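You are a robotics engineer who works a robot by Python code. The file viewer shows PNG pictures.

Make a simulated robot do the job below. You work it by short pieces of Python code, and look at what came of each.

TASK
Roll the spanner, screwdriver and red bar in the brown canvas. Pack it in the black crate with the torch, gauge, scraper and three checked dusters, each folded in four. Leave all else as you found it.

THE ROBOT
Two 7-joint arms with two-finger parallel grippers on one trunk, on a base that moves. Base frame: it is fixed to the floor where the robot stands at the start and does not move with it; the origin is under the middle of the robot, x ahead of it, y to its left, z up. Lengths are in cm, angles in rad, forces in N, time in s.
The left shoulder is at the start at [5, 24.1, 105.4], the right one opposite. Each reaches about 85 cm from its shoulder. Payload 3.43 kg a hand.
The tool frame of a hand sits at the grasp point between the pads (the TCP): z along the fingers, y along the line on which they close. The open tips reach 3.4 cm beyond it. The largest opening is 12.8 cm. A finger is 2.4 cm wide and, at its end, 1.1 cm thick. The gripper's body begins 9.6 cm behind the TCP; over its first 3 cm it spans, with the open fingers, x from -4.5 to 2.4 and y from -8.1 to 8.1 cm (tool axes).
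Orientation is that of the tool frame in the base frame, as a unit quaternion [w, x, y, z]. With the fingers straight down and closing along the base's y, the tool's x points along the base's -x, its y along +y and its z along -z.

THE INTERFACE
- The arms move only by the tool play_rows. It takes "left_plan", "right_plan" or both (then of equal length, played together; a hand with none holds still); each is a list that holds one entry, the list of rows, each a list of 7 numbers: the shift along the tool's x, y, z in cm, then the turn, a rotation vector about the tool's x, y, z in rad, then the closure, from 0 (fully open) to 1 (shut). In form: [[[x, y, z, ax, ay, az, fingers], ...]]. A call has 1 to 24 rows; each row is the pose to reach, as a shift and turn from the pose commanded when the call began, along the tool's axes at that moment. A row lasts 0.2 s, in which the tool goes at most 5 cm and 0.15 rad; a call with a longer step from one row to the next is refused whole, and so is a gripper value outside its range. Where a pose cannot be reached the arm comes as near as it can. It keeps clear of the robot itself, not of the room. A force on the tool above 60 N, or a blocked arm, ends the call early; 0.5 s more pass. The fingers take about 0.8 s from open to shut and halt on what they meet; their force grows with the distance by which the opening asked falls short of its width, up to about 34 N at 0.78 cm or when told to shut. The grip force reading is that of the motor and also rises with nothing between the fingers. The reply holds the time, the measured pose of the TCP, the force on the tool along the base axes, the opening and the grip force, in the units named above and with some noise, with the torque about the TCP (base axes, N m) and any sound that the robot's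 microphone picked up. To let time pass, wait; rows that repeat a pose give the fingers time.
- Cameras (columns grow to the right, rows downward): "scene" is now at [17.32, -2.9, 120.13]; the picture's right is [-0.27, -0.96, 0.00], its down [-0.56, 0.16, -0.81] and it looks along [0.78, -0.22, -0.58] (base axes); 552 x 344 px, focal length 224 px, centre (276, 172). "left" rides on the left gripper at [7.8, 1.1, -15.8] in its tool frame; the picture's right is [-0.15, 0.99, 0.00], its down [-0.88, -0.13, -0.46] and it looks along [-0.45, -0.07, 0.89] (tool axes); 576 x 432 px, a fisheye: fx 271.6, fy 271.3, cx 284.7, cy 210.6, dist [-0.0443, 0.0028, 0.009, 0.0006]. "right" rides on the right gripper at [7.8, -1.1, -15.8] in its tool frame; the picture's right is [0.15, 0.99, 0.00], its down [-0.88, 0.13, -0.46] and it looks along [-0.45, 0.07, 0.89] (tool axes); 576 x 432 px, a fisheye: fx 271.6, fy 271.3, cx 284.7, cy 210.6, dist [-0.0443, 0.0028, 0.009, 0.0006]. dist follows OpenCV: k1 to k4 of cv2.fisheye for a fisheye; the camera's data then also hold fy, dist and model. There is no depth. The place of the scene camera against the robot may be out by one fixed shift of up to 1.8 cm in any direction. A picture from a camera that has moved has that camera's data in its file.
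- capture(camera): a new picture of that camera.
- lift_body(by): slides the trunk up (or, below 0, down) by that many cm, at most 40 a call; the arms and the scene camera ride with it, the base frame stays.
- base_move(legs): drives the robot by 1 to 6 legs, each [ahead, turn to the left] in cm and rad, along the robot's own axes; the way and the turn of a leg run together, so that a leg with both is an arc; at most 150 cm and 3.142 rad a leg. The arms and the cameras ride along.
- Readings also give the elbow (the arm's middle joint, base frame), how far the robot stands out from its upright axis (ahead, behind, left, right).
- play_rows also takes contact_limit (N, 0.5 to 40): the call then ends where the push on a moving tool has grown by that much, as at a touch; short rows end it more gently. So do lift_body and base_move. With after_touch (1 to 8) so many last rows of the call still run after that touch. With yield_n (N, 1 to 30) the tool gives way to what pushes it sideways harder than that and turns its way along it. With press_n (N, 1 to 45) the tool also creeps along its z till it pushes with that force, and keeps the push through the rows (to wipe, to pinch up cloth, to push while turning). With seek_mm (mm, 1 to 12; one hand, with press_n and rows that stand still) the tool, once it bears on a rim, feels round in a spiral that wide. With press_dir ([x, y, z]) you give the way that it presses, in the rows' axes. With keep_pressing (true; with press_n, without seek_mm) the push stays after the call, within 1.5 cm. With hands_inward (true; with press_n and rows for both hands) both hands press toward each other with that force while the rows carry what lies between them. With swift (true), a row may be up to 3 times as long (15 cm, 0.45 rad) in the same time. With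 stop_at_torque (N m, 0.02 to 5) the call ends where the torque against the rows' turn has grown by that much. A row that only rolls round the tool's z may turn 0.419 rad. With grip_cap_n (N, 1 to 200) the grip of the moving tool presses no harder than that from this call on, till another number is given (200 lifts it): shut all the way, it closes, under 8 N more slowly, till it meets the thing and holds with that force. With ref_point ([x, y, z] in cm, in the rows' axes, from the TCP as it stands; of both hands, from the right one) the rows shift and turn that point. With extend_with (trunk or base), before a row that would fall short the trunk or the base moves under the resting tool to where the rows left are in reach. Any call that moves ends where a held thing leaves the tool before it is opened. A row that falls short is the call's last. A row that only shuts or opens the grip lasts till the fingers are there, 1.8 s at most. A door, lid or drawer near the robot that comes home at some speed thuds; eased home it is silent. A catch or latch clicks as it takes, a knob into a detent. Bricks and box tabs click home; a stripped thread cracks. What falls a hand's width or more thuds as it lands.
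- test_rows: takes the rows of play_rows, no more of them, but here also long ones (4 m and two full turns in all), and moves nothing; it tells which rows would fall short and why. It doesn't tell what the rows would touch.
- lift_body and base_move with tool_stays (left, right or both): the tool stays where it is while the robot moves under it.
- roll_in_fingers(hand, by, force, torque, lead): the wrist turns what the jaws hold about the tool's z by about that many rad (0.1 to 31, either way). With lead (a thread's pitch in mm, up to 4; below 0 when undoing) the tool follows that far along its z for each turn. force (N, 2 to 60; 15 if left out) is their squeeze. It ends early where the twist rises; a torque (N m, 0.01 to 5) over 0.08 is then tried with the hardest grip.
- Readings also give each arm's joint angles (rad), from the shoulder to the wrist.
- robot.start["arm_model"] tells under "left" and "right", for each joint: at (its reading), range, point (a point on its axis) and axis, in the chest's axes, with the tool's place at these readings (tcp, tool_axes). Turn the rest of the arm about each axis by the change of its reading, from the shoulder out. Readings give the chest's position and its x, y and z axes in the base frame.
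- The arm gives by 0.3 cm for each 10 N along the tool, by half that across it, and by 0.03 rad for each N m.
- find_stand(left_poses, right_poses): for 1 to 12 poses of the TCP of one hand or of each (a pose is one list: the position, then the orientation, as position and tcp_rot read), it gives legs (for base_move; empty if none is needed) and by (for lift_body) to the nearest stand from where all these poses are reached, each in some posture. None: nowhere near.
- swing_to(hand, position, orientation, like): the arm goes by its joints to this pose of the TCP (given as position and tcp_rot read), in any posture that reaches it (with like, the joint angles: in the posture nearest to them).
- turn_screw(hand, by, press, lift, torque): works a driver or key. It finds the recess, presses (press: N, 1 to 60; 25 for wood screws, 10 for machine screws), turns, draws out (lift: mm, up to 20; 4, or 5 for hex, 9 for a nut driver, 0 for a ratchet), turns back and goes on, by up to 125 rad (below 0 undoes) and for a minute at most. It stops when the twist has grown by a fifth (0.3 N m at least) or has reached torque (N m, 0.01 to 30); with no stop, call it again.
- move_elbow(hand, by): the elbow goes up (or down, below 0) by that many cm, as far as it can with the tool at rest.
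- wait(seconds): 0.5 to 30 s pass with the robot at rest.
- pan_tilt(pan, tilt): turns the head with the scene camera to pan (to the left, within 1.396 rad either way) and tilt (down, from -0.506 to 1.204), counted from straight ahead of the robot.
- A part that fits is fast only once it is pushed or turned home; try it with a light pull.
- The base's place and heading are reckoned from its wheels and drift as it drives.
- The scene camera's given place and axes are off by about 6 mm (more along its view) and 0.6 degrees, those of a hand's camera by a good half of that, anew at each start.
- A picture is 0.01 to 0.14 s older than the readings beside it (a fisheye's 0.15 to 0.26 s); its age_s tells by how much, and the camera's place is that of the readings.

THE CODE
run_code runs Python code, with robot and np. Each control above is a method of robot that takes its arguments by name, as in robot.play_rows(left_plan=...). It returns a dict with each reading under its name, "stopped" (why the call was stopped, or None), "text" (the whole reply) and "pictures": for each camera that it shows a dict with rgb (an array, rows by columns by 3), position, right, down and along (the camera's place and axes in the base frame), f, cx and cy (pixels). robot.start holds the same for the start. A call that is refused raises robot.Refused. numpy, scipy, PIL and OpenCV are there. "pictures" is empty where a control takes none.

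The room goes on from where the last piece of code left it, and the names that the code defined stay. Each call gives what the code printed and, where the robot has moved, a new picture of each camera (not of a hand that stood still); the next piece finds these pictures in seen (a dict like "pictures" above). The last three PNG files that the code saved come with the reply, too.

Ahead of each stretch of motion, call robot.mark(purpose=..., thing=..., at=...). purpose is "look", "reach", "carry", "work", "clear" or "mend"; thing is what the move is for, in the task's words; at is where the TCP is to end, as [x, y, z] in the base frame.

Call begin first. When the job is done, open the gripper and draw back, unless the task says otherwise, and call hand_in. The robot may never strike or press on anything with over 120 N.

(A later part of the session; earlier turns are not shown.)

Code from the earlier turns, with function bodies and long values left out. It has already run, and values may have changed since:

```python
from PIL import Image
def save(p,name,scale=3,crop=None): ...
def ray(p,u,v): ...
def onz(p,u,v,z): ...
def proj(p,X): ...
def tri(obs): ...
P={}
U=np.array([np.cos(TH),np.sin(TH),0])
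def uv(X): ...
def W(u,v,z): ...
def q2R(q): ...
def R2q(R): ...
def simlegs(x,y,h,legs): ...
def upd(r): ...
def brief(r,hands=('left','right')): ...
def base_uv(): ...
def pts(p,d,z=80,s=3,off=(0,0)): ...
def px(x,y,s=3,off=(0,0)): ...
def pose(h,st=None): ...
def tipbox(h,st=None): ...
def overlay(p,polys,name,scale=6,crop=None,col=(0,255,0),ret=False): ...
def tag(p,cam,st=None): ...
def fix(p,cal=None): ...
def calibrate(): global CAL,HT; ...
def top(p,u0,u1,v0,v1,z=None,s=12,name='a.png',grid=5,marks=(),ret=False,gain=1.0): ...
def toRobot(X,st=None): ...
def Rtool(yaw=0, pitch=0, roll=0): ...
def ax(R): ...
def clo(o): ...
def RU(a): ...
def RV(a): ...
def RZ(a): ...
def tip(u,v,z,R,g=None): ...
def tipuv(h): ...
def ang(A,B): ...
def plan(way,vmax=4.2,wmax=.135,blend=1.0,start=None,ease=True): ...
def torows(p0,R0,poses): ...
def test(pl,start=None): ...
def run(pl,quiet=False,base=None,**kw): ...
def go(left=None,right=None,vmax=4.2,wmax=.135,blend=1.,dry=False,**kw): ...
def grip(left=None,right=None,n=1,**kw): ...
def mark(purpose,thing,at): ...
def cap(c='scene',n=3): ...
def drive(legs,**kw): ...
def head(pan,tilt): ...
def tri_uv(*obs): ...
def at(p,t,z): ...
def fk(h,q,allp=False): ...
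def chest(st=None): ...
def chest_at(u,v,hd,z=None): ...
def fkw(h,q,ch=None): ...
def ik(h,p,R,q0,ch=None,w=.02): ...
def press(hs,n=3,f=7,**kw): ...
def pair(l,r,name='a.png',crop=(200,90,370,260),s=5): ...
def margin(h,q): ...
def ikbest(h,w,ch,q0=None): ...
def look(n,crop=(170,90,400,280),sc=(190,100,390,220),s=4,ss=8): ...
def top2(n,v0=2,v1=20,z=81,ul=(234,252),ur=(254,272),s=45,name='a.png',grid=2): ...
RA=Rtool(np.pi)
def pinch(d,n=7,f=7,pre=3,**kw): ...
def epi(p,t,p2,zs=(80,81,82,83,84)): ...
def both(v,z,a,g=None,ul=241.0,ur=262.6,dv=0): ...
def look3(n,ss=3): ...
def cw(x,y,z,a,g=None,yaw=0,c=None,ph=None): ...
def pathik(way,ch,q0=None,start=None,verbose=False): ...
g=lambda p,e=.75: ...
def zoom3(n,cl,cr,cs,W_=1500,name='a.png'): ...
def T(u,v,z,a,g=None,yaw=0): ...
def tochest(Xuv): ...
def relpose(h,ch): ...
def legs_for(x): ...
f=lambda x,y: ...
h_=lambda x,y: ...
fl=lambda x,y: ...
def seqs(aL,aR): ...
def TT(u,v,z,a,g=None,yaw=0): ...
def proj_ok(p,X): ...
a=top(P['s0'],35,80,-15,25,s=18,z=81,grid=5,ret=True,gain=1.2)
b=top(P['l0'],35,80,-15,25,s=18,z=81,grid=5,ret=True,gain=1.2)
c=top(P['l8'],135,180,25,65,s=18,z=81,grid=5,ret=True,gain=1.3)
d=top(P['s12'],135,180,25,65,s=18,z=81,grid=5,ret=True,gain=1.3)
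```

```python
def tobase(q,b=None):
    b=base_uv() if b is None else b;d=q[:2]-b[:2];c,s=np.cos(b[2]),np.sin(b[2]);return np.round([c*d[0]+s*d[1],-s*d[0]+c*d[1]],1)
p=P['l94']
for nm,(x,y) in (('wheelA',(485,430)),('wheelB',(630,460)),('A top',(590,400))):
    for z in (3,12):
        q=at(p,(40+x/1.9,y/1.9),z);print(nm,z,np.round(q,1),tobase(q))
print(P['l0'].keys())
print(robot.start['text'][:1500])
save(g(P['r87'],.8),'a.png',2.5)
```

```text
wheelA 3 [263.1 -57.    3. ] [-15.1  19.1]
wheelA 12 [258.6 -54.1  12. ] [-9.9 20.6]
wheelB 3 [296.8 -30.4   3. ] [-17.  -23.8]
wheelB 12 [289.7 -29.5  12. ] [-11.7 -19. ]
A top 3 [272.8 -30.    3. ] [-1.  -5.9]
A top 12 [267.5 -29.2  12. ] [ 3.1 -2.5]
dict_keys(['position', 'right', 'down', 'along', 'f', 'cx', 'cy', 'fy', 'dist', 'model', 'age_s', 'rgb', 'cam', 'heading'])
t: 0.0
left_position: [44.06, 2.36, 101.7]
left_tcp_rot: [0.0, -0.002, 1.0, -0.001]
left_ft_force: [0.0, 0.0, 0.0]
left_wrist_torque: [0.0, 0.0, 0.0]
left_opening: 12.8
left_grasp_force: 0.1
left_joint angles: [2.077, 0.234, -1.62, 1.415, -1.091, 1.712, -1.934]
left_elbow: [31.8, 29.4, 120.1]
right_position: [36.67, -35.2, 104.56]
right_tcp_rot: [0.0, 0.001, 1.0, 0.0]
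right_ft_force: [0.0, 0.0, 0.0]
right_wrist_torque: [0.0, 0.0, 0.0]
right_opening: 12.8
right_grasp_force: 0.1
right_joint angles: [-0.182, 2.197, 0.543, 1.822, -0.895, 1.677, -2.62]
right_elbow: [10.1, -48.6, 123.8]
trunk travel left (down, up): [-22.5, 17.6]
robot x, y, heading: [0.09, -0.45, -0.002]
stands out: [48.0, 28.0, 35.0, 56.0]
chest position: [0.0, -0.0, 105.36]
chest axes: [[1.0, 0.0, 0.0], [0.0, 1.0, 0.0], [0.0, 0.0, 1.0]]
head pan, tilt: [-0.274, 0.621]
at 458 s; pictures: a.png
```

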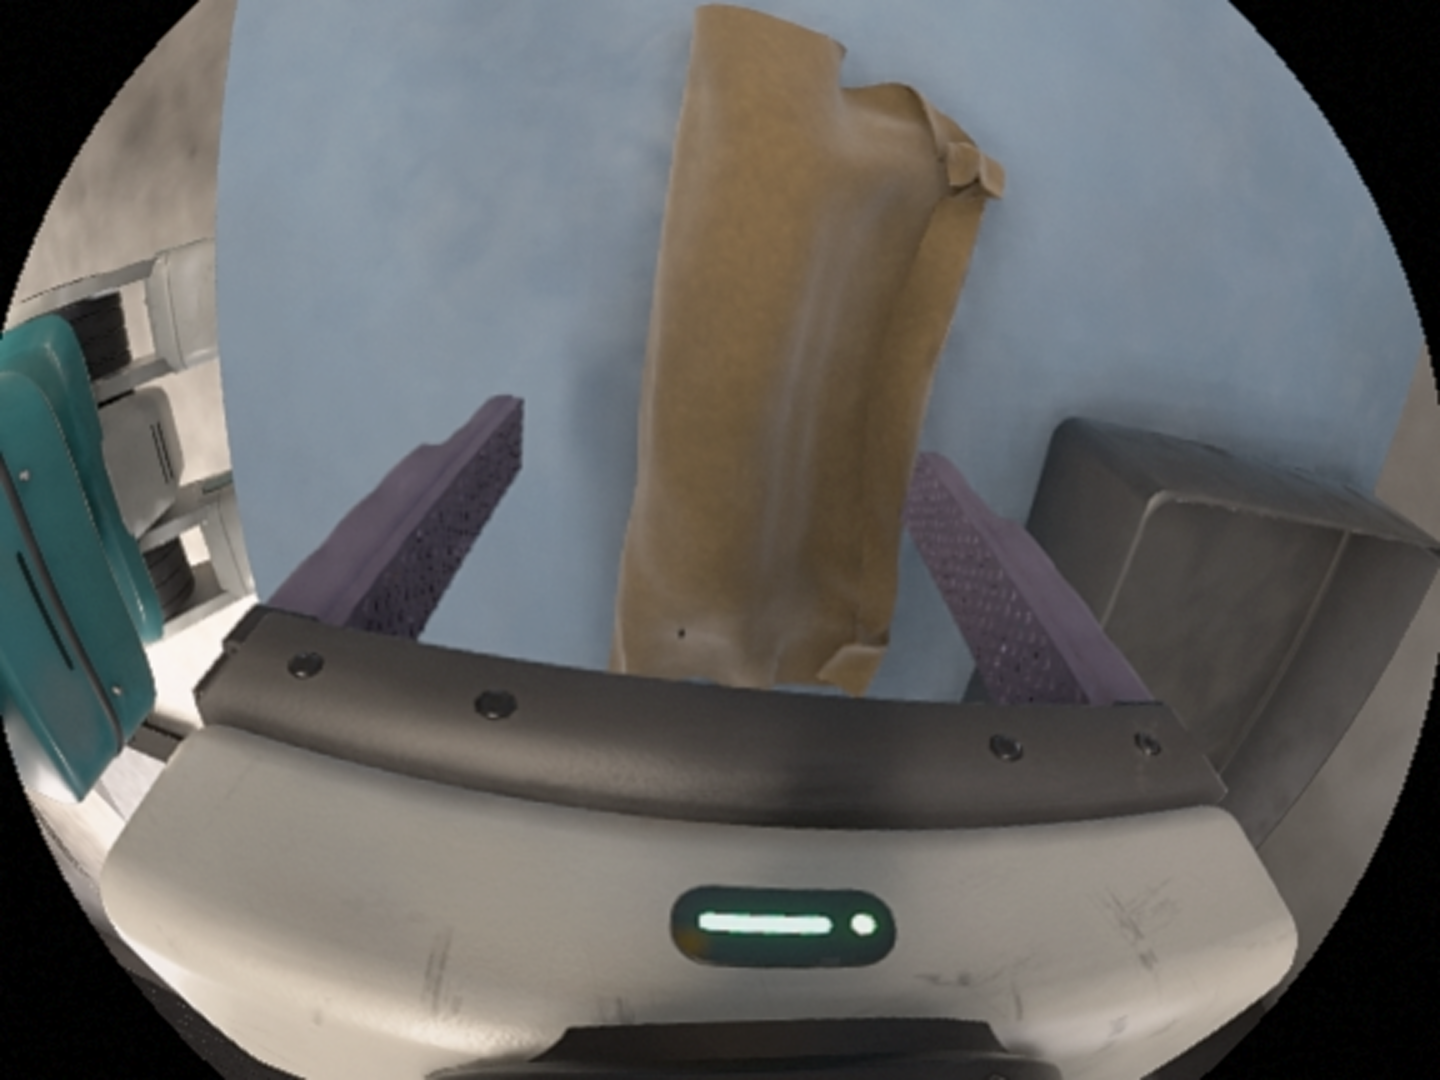

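```python
def prepose(w,b1):
    "waypoint w, wanted at the stand b1, as it must be set at the present stand"
    b0=base_uv();c1=W(b1[0],b1[1],0);c0=W(b0[0],b0[1],0);Rr=RZ(b0[2]-b1[2])
    return (c0+Rr@(w[0]-c1),Rr@w[1],w[2])
legs=[[-7.5,0],[0,-1.15]]
b1=simlegs(*base_uv(),legs)[-1];print(b1)
Lw=[prepose(TT(292.3,18.8,91,0.03,clo(2.8),-.06),b1)];Rw=[prepose(TT(290.7,-4.5,91,0,clo(2.8),-.06),b1)]
print(uv(Lw[0][0]),uv(Rw[0][0]))
t=go(left=Lw,right=Rw,dry=True)
```

```text
(np.float64(272.6), np.float64(-38.8), np.float64(1.135))
[223.24   8.32  94.4 ] [243.76  -2.61  94.4 ]
16 rows; every row is in reach
at 458 s; pictures: scene
```

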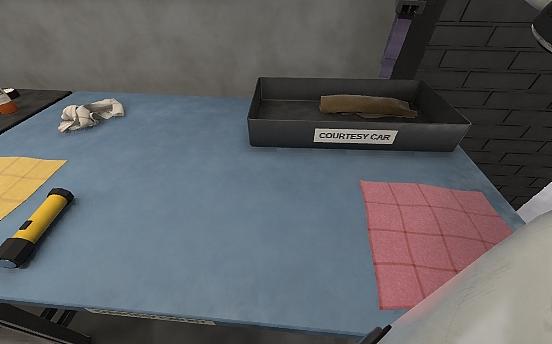

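```python
mark('reach','pink checked duster',W(290.7,-4.5,94.4))
r=go(left=Lw,right=Rw)
r=drive(legs)
head(.0,.85)
print(tipuv('left'),tipuv('right'))
look3(95)
```

```text
t=461.6 stop=None
  left joints allow a turn about the tool's z of: [4.014, -2.094]
  right joints allow a turn about the tool's z of: [2.618, -4.014]
 left tip=[223.23   8.31  90.94] err=[ 0.08 -0.06 -0.06]/0.004 F=[-0.26  0.44  0.8 ] open=2.68 grip=0.1 q=[ 1.87 -0.02 -1.78  0.61 -1.25  1.67  0.99]
 right tip=[243.68  -2.65  91.19] err=[-0.09 -0.02  0.19]/0.006 F=[-2.   -2.11  2.8 ] open=2.84 grip=0.0 q=[ 2.09  0.3  -1.75  1.73 -1.07  1.49  0.99]
t=465.6 stop=None
base [272.83 -39.58   1.14] [70.0, 28.0, 29.0, 37.0]
[292.85  18.3   91.01] [291.18  -4.87  91.18]
at 467 s; pictures: scene, right, left, b.png, a.png
```

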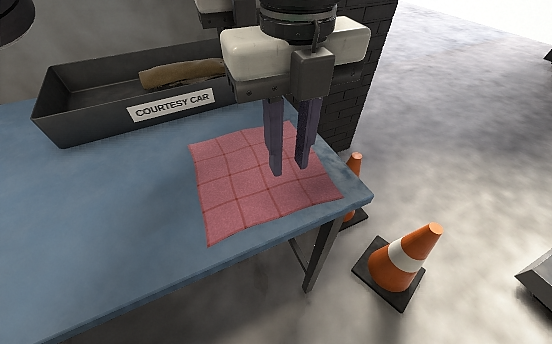

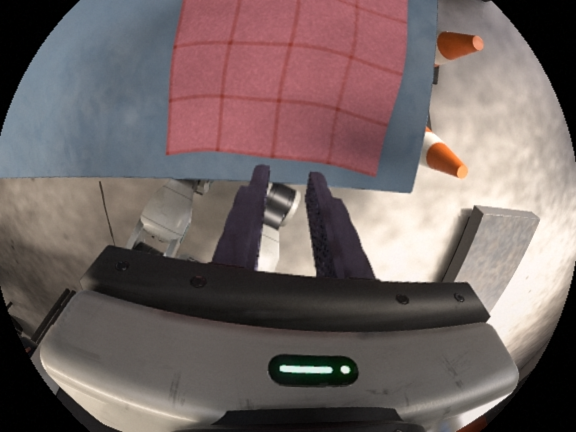

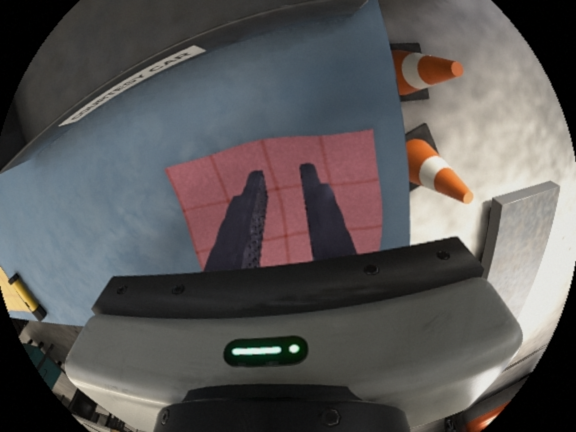

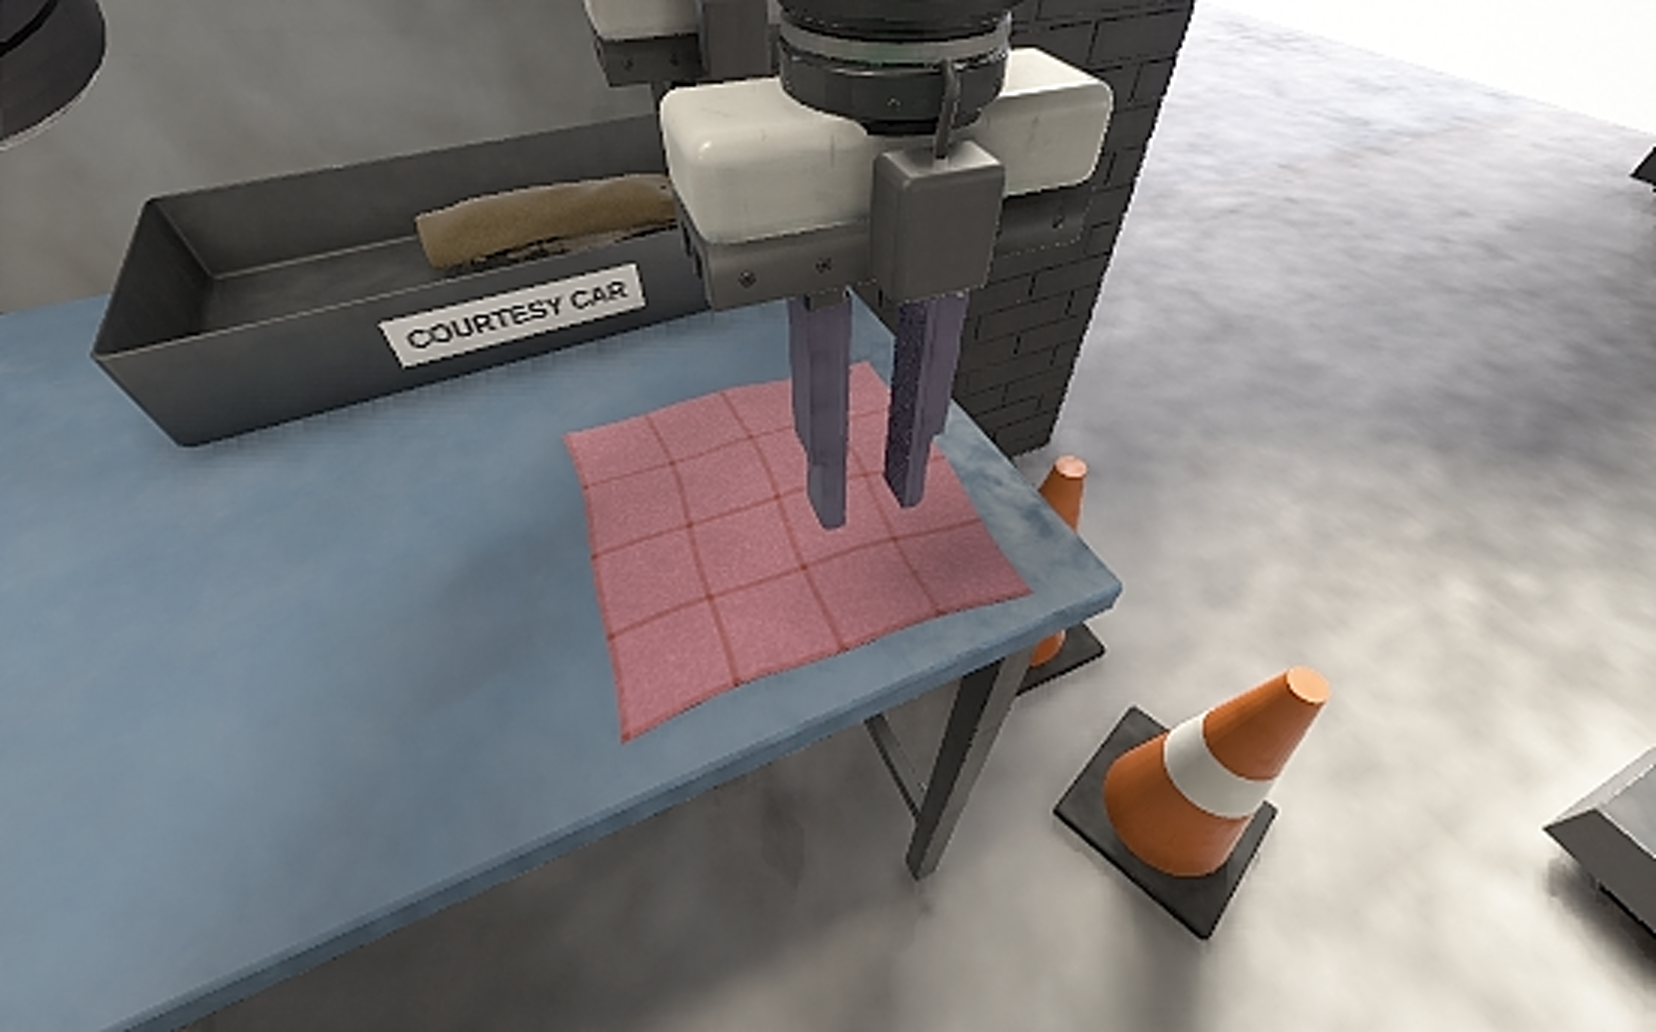

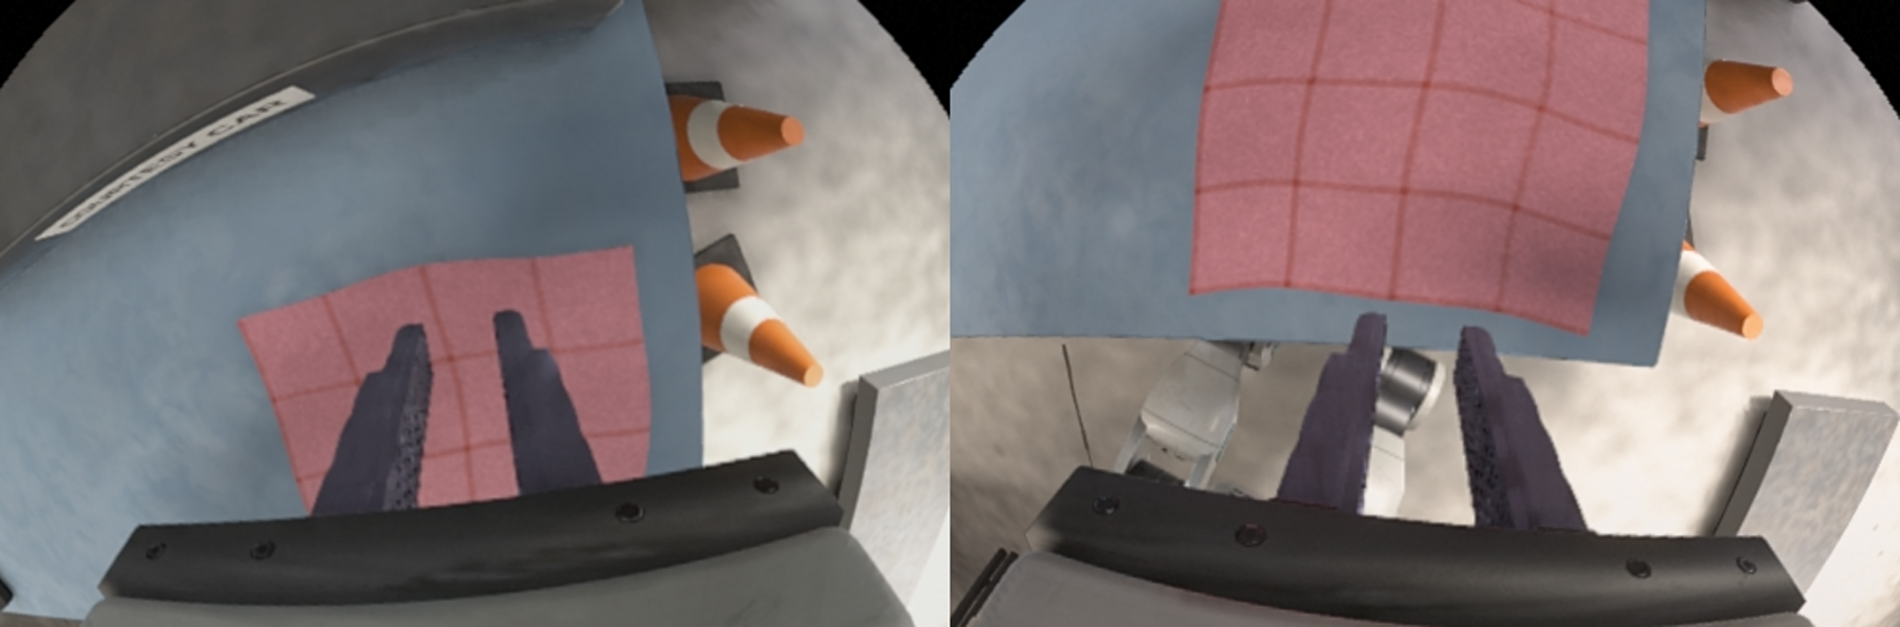

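```python
def ha(n,x,y,z=80.1):
    "point from the two-hand picture a.png of look3"
    return at(P['l%s'%n],(40+x/1.9,y/1.9),z) if x<950 else at(P['r%s'%n],(40+(x-950)/1.9,y/1.9),z)
def sb(n,x,y,z=80.1): return at(P['s%s'%n],px(x,y,3,(0,0)),z)
print('far mid',ha(95,423,266),ha(95,237,321),ha(95,633,246),'scene',sb(95,724,391))
print('near mid',ha(95,1392,299),ha(95,1190,295),ha(95,1589,336),'scene',sb(95,844,649))
print('crate fl',sb(95,92,354,88.2))
```

```text
far mid [290.86  20.09  80.1 ] [277.82  19.83  80.1 ] [303.74  18.85  80.1 ] scene [290.8   20.02  80.1 ]
near mid [289.59  -6.41  80.1 ] [276.43  -6.67  80.1 ] [302.36  -7.62  80.1 ] scene [289.55  -6.08  80.1 ]
crate fl [250.73  30.99  88.2 ]
at 467 s; pictures: none, as the robot has not moved
```

```python
def TV(u,v,z,b=0,g=None,yaw=0,a=0): return tip(u,v,z,RV(b)@RU(a)@RZ(yaw)@RA,g)
L0=[TV(290.8,18.7,80.4,0,clo(2.8),-.05,.02)];R0=[TV(289.65,-5.0,80.4,0,clo(2.8),-.05)]
def fold1(uL,vL,uR,vR,du0,du1,b,yaw=0):
    L=[TV(uL,vL-.1,87,0,None,yaw),TV(uL+du0*.3,vL-.1,94,0,None,yaw),TV(uL+du0,vL-.1,92.6,b*.2,None,yaw),TV(uL+(du0+du1)/2,vL-.1,86.5,b*.6,None,yaw),TV(uL+du1,vL-.1,81.4,b,None,yaw)]
    R=[TV(uR,vR+.1,87,0,None,yaw),TV(uR+du0*.3,vR+.1,94,0,None,yaw),TV(uR+du0,vR+.1,92.6,b*.2,None,yaw),TV(uR+(du0+du1)/2,vR+.1,86.5,b*.6,None,yaw),TV(uR+du1,vR+.1,81.4,b,None,yaw)]
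    return L,R
for du1,b in ((-15,-.4),(-15,-.25),(-18,-.3)):
    L,R=fold1(290.8,18.7,289.65,-5,du1+14.5,du1,b,-.05)
    t=go(left=L0+L+[TV(290.8+du1-2.5,18.6,82,b)],right=R0+R+[TV(289.65+du1-2.5,-4.9,82,b)],dry=True)
```

```text
14 rows; right hand would fall short: row 12, 13, 14 (row 12: the arm would meet the robot's body; short by 3.8 cm and 0.052 rad; no clear posture reaches the last pose from here; it does with the tool turned by [0.175, 0.489, 0.0] rad about the base axes; with extend_with the robot looks for a place from which the rows are in reach)
13 rows; right hand would fall short: row 12, 13 (row 12: the arm would meet the robot's body; short by 2.8 cm and 0.035 rad; no clear posture reaches the last pose from here; it does with the tool turned by [0.175, 0.489, 0.0] rad about the base axes; with extend_with the robot looks for a place from which the rows are in reach)
14 rows; right hand would fall short: row 11, 12, 13, 14 (row 11: the arm would meet the robot's body; short by 1.8 cm and 0.017 rad; no clear posture reaches the last pose from here; it does with the tool turned by [0.175, 0.489, 0.0] rad about the base axes; with extend_with the robot looks for a place from which the rows are in reach)
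at 467 s; pictures: scene
```

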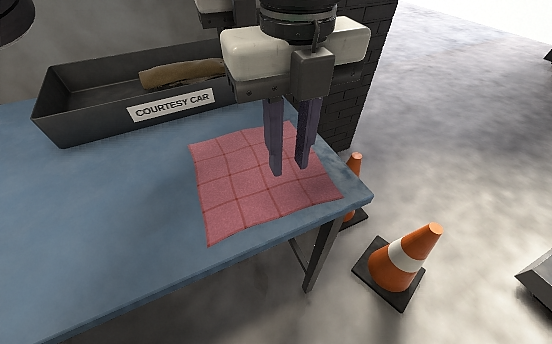

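```python
def line2(uc,vc,z,th,half,b=0,g=None,a=0):
    "two hands on a fold line of direction th (far = left hand), closing across it; b<0: hands lean to the left"
    d=np.array([np.cos(th),np.sin(th)]);R=RZ(th-np.pi/2)@RV(b)@RU(a)@RA
    return tip(uc+half*d[0],vc+half*d[1],z,R,g),tip(uc-half*d[0],vc-half*d[1],z,R,g)
def unz(ws): return [w[0] for w in ws],[w[1] for w in ws]
half=11.75
def lay1(uc,vc,th,b,a=0.05):
    n=np.array([np.sin(th),-np.cos(th)]);c=np.array([uc,vc])
    return [line2(*(c+15*n),94,th,half,b*.3,a=a),line2(*(c+13*n),91.6,th,half,b*.4,a=a),line2(*(c+6.5*n),86,th,half,b*.7,a=a),line2(uc,vc,81.4,th,half,b,a=a)],line2(*(c-2.5*n),82,th,half,b,a=a)
for uc,vc,th,b in ((275,11,1.77,-.35),(276,10,1.85,-.35),(275,12,1.7,-.3)):
    ws,we=lay1(uc,vc,th,b)
    L,R=unz([line2(290.2,6.85,87,1.52,half)]+ws+[we])
    t=go(left=L0+L,right=R0+R,dry=True)
```

```text
14 rows; right hand would fall short: row 13, 14 (row 13: the arm would meet the robot's body; short by 2.8 cm and 0.017 rad; no clear posture reaches the last pose from here; it does with the tool turned by [0.192, 0.157, 0.07] rad about the base axes; with extend_with the robot looks for a place from which the rows are in reach)
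14 rows; right hand would fall short: row 13, 14 (row 13: the arm would meet the robot's body; short by 0.9 cm and 0.0 rad; no clear posture reaches the last pose from here; it does with the tool turned by [0.017, 0.262, 0.017] rad about the base axes; with extend_with the robot looks for a place from which the rows are in reach)
14 rows; right hand would fall short: row 12, 13, 14 (row 12: the arm would meet the robot's body; short by 1.0 cm and 0.017 rad; no clear posture reaches the last pose from here; it does with the tool turned by [0.209, 0.14, 0.07] rad about the base axes; with extend_with the robot looks for a place from which the rows are in reach)
at 467 s; pictures: scene
```

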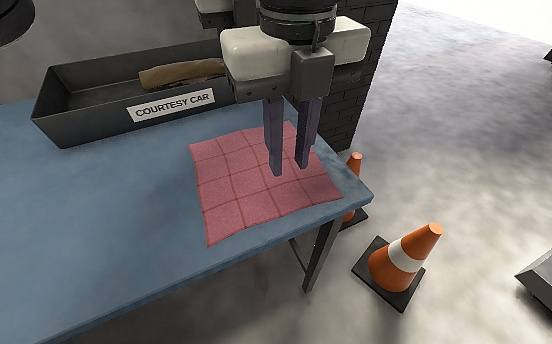

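```python
def line2(uc,vc,z,th,half,b=0,g=None,a=(0,0)):
    d=np.array([np.cos(th),np.sin(th)]);R=[RZ(th-np.pi/2)@RV(b)@RU(x)@RA for x in a]
    return tip(uc+half*d[0],vc+half*d[1],z,R[0],g),tip(uc-half*d[0],vc-half*d[1],z,R[1],g)
def lay1(uc,vc,th,b,a=(.08,-.05)):
    n=np.array([np.sin(th),-np.cos(th)]);c=np.array([uc,vc])
    return [line2(*(c+14.5*n),94,th,half,b*.3,a=a),line2(*(c+12.8*n),91.6,th,half,b*.4,a=a),line2(*(c+6.5*n),86,th,half,b*.7,a=a),line2(uc,vc,81.4,th,half,b,a=a)],line2(*(c-2.2*n),82,th,half,b,a=a)
for uc,vc,th,b in ((277.5,11,1.8,-.3),(278.5,10,1.8,-.35)):
    ws,we=lay1(uc,vc,th,b)
    L,R=unz([line2(290.2,6.85,87,1.52,half)]+ws+[we])
    t=go(left=L0+L,right=R0+R,dry=True)
```

```text
14 rows; right hand would fall short: row 13, 14 (row 13: the arm would meet the robot's body; short by 0.8 cm and 0.0 rad; no clear posture reaches the last pose from here; it does with the tool turned by [0.035, 0.262, -0.017] rad about the base axes; with extend_with the robot looks for a place from which the rows are in reach)
14 rows; right hand would fall short: row 14 (row 14: the arm would meet the robot's body; short by 1.1 cm and 0.0 rad; no clear posture reaches the last pose from here; it does with the tool turned by [0.035, 0.262, -0.017] rad about the base axes; with extend_with the robot looks for a place from which the rows are in reach)
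at 467 s; pictures: scene
```

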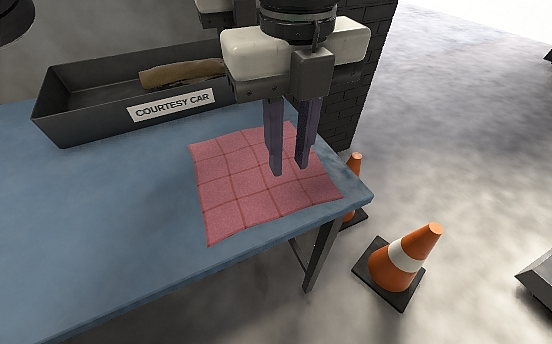

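```python
ws,we=lay1(280.5,10,1.8,-.28)
L,R=unz([line2(290.2,6.85,87,1.52,half)]+ws+[we])
t=go(left=L0+L,right=R0+R,dry=True)
if 'short' not in t['text']:
    mark('reach','pink checked duster',W(289.65,-5,83.8))
    r=go(left=L0,right=R0,vmax=2.8)
    mark('work','pink checked duster',W(289.65,-5,83.6))
    r=pinch({'left':U*0,'right':U*0},grip_cap_n=30)
    look3(96)
```

```text
14 rows; every row is in reach
t=468.7 stop=None
  left joints allow a turn about the tool's z of: [4.014, -1.92]
  right joints allow a turn about the tool's z of: [2.618, -4.014]
 left tip=[290.8   18.7   80.38] err=[-0.    0.   -0.02]/0.003 F=[-0.49  0.78  0.9 ] open=2.68 grip=0.0 q=[ 1.73  0.12 -1.84  0.86 -1.31  1.48  1.1 ]
 right tip=[289.58  -5.02  80.39] err=[-0.06 -0.   -0.01]/0.006 F=[-1.95  0.99  2.1 ] open=2.84 grip=0.1 q=[ 1.93  0.24 -1.88  1.82 -1.27  1.29  1.1 ]
t=471.7 stop=None
  left_mean force: [-0.1, -0.12, 6.29]
  right_mean force: [-1.74, 0.7, 5.96]
  left joints allow a turn about the tool's z of: [4.014, -1.92]
  right joints allow a turn about the tool's z of: [2.618, -4.014]
 left tip=[290.81  18.7   80.2 ] err=[-0.01 -0.01 -0.18]/0.005 F=[0.15 0.48 7.3 ] open=0.16 grip=33.9 q=[ 1.72  0.12 -1.84  0.87 -1.31  1.47  1.1 ]
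 right tip=[289.57  -4.98  80.18] err=[-0.01 -0.   -0.21]/0.011 F=[-1.67 -0.39  7.4 ] open=0.24 grip=34.0 q=[ 1.93  0.24 -1.88  1.83 -1.28  1.28  1.1 ]
at 472 s; pictures: scene, right, left, b.png, a.png
```

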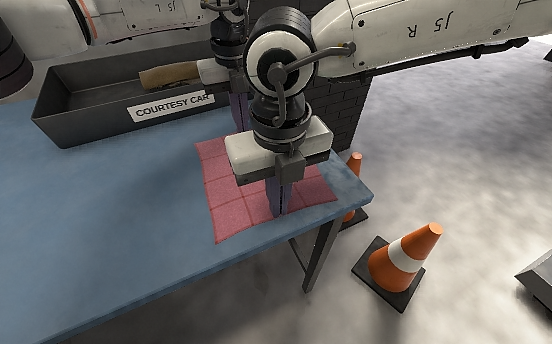

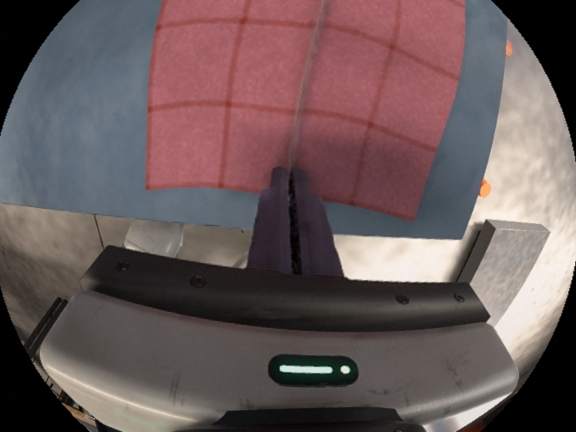

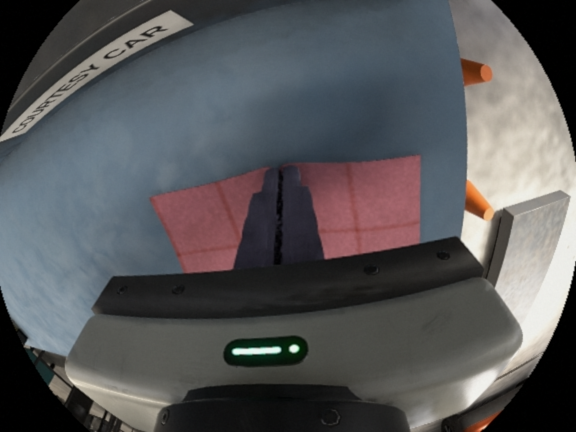

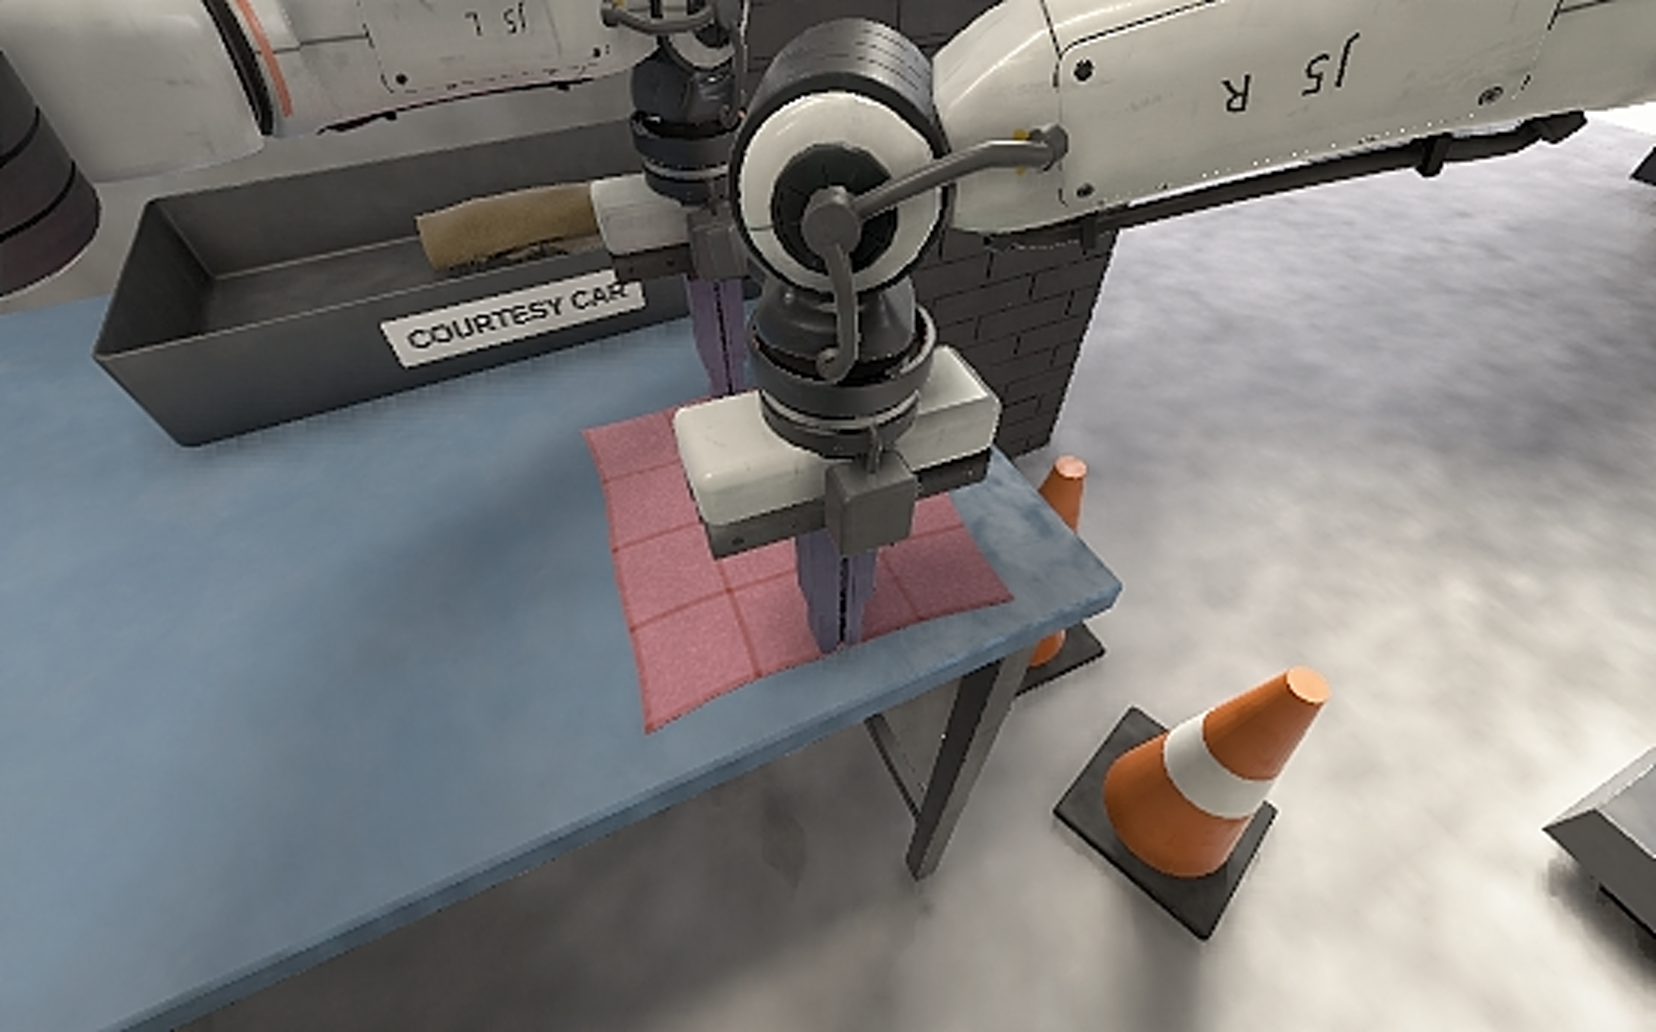

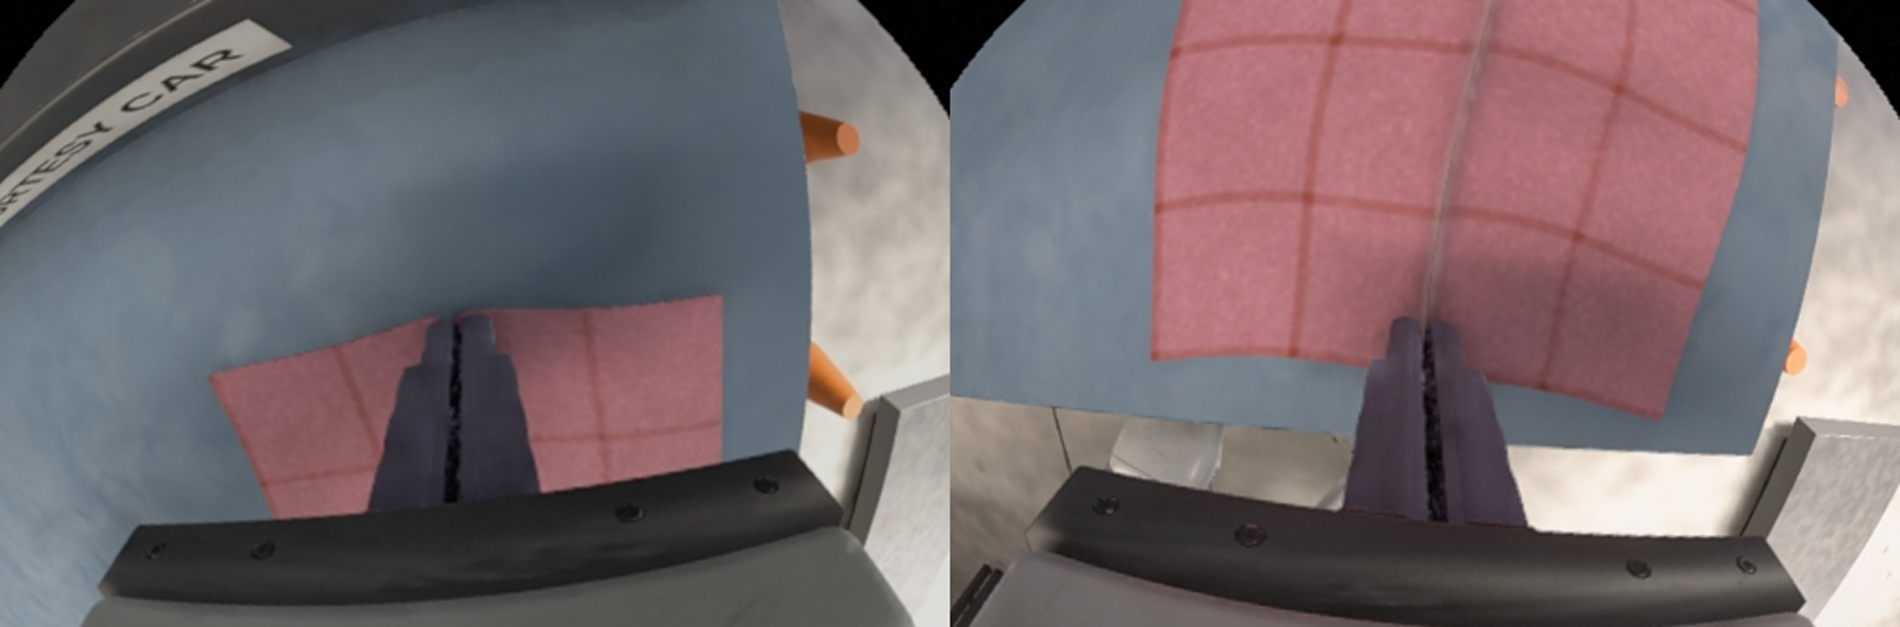

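```python
L,R=unz([line2(290.2,6.85,87,1.52,half),line2(291.5,9,92.5,1.62,half),ws[0]])
mark('work','pink checked duster',R[-1][0])
r=go(left=L,right=R,vmax=2.4)
look3(97)
```

```text
t=473.8 stop=None
  left hand out of reach, approached as far as the arm can: row 8 (row 8: joint 4 at its end (1 is at the shoulder); short by 1.5 cm and 0.07 rad)
  left joints allow a turn about the tool's z of: [3.84, -2.094]
  right joints allow a turn about the tool's z of: [2.793, -3.665]
 left tip=[291.22  21.82  92.54] err=[-0.59 -2.67 -1.44]/0.156 F=[-1.57 -0.36  1.2 ] open=0.16 grip=34.0 q=[ 1.82 -0.24 -1.75  0.02 -1.32  1.78  0.8 ]
 right tip=[295.51   0.28  93.2 ] err=[-1.68 -1.58 -0.79]/0.069 F=[-0.78  0.99  1.2 ] open=0.24 grip=33.9 q=[ 2.04  0.23 -1.73  1.44 -1.14  1.65  0.58]
at 476 s; pictures: scene, right, left, b.png, a.png
```

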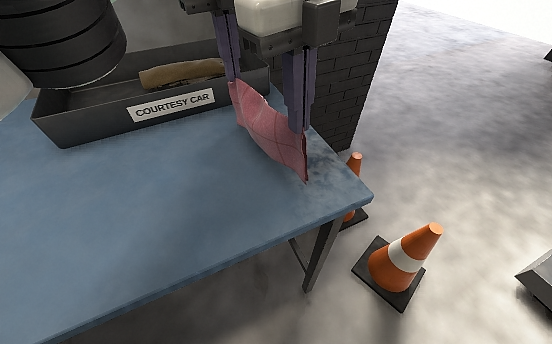

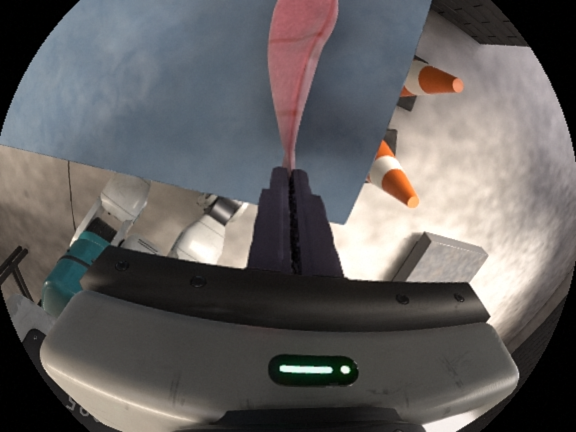

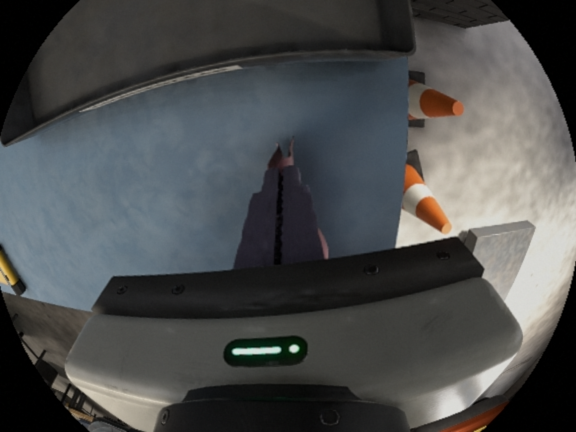

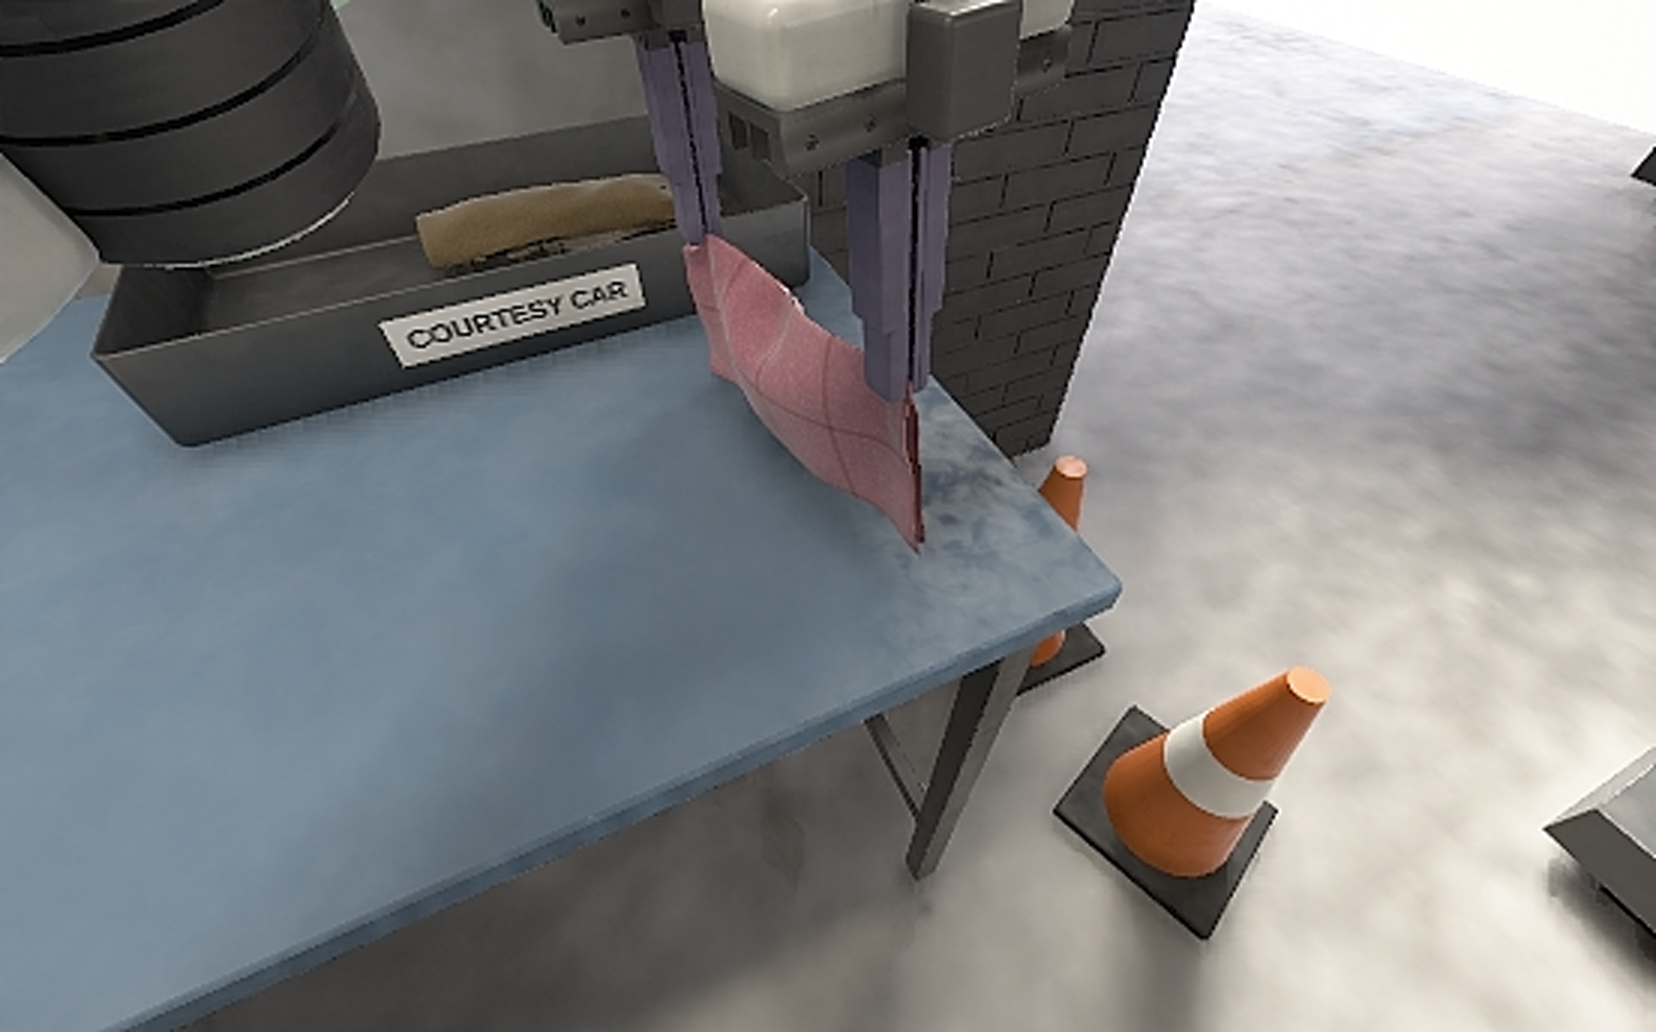

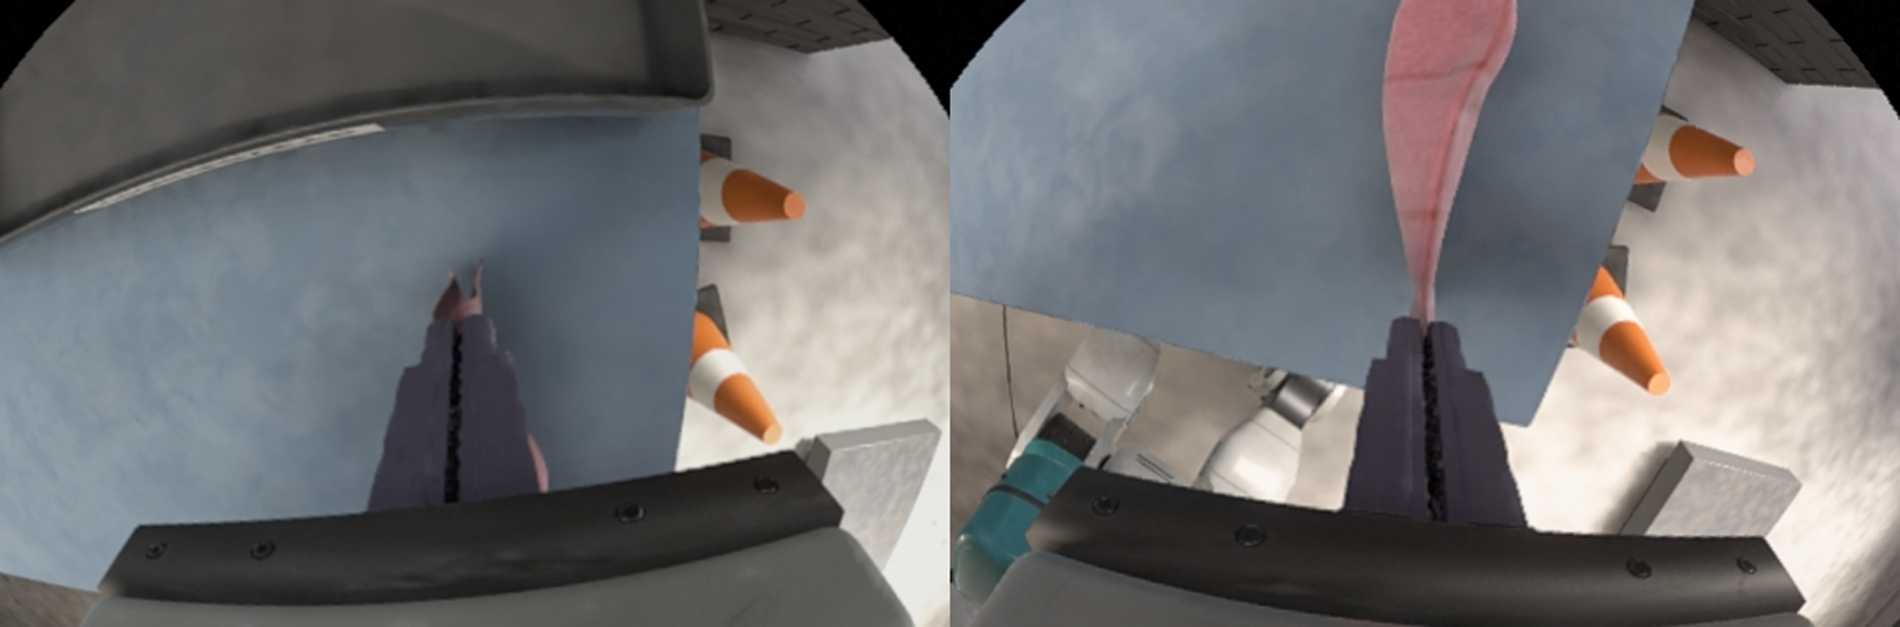

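```python
half=11.82
th=1.78;aa=(.12,0)
ws=[line2(292.6,10.3,93.3,th,half,-.1,a=aa),line2(290.8,10,91.2,th,half,-.12,a=aa),line2(286,9.5,86.3,th,half,-.2,a=aa),line2(280.6,9,82.3,th,half,-.27,a=(.08,-.03)),line2(279.4,8.8,81.3,th,half,-.28,a=(.08,-.03))]
L,R=unz(ws)
t=go(left=L,right=R,vmax=1.7,dry=True)
if 'short' not in t['text']:
    mark('work','pink checked duster',R[-1][0])
    r=go(left=L,right=R,vmax=1.7)
    look3(98)
```

```text
14 rows; every row is in reach
t=478.9 stop=None
  left joints allow a turn about the tool's z of: [4.363, -1.571]
  right joints allow a turn about the tool's z of: [1.222, -4.014]
 left tip=[276.95  20.35  81.25] err=[-0.   -0.02 -0.05]/0.005 F=[-0.05 -0.44  1.6 ] open=0.16 grip=34.0 q=[ 1.82  0.82 -1.85  1.63 -1.45  1.17  1.45]
 right tip=[281.77  -2.74  81.32] err=[-0.06  0.01  0.02]/0.008 F=[-2.44  1.46  0.9 ] open=0.24 grip=34.2 q=[ 1.97 -0.22 -1.85  1.52 -1.27  1.49  1.  ]
at 479 s; pictures: scene, right, left, b.png, a.png
```

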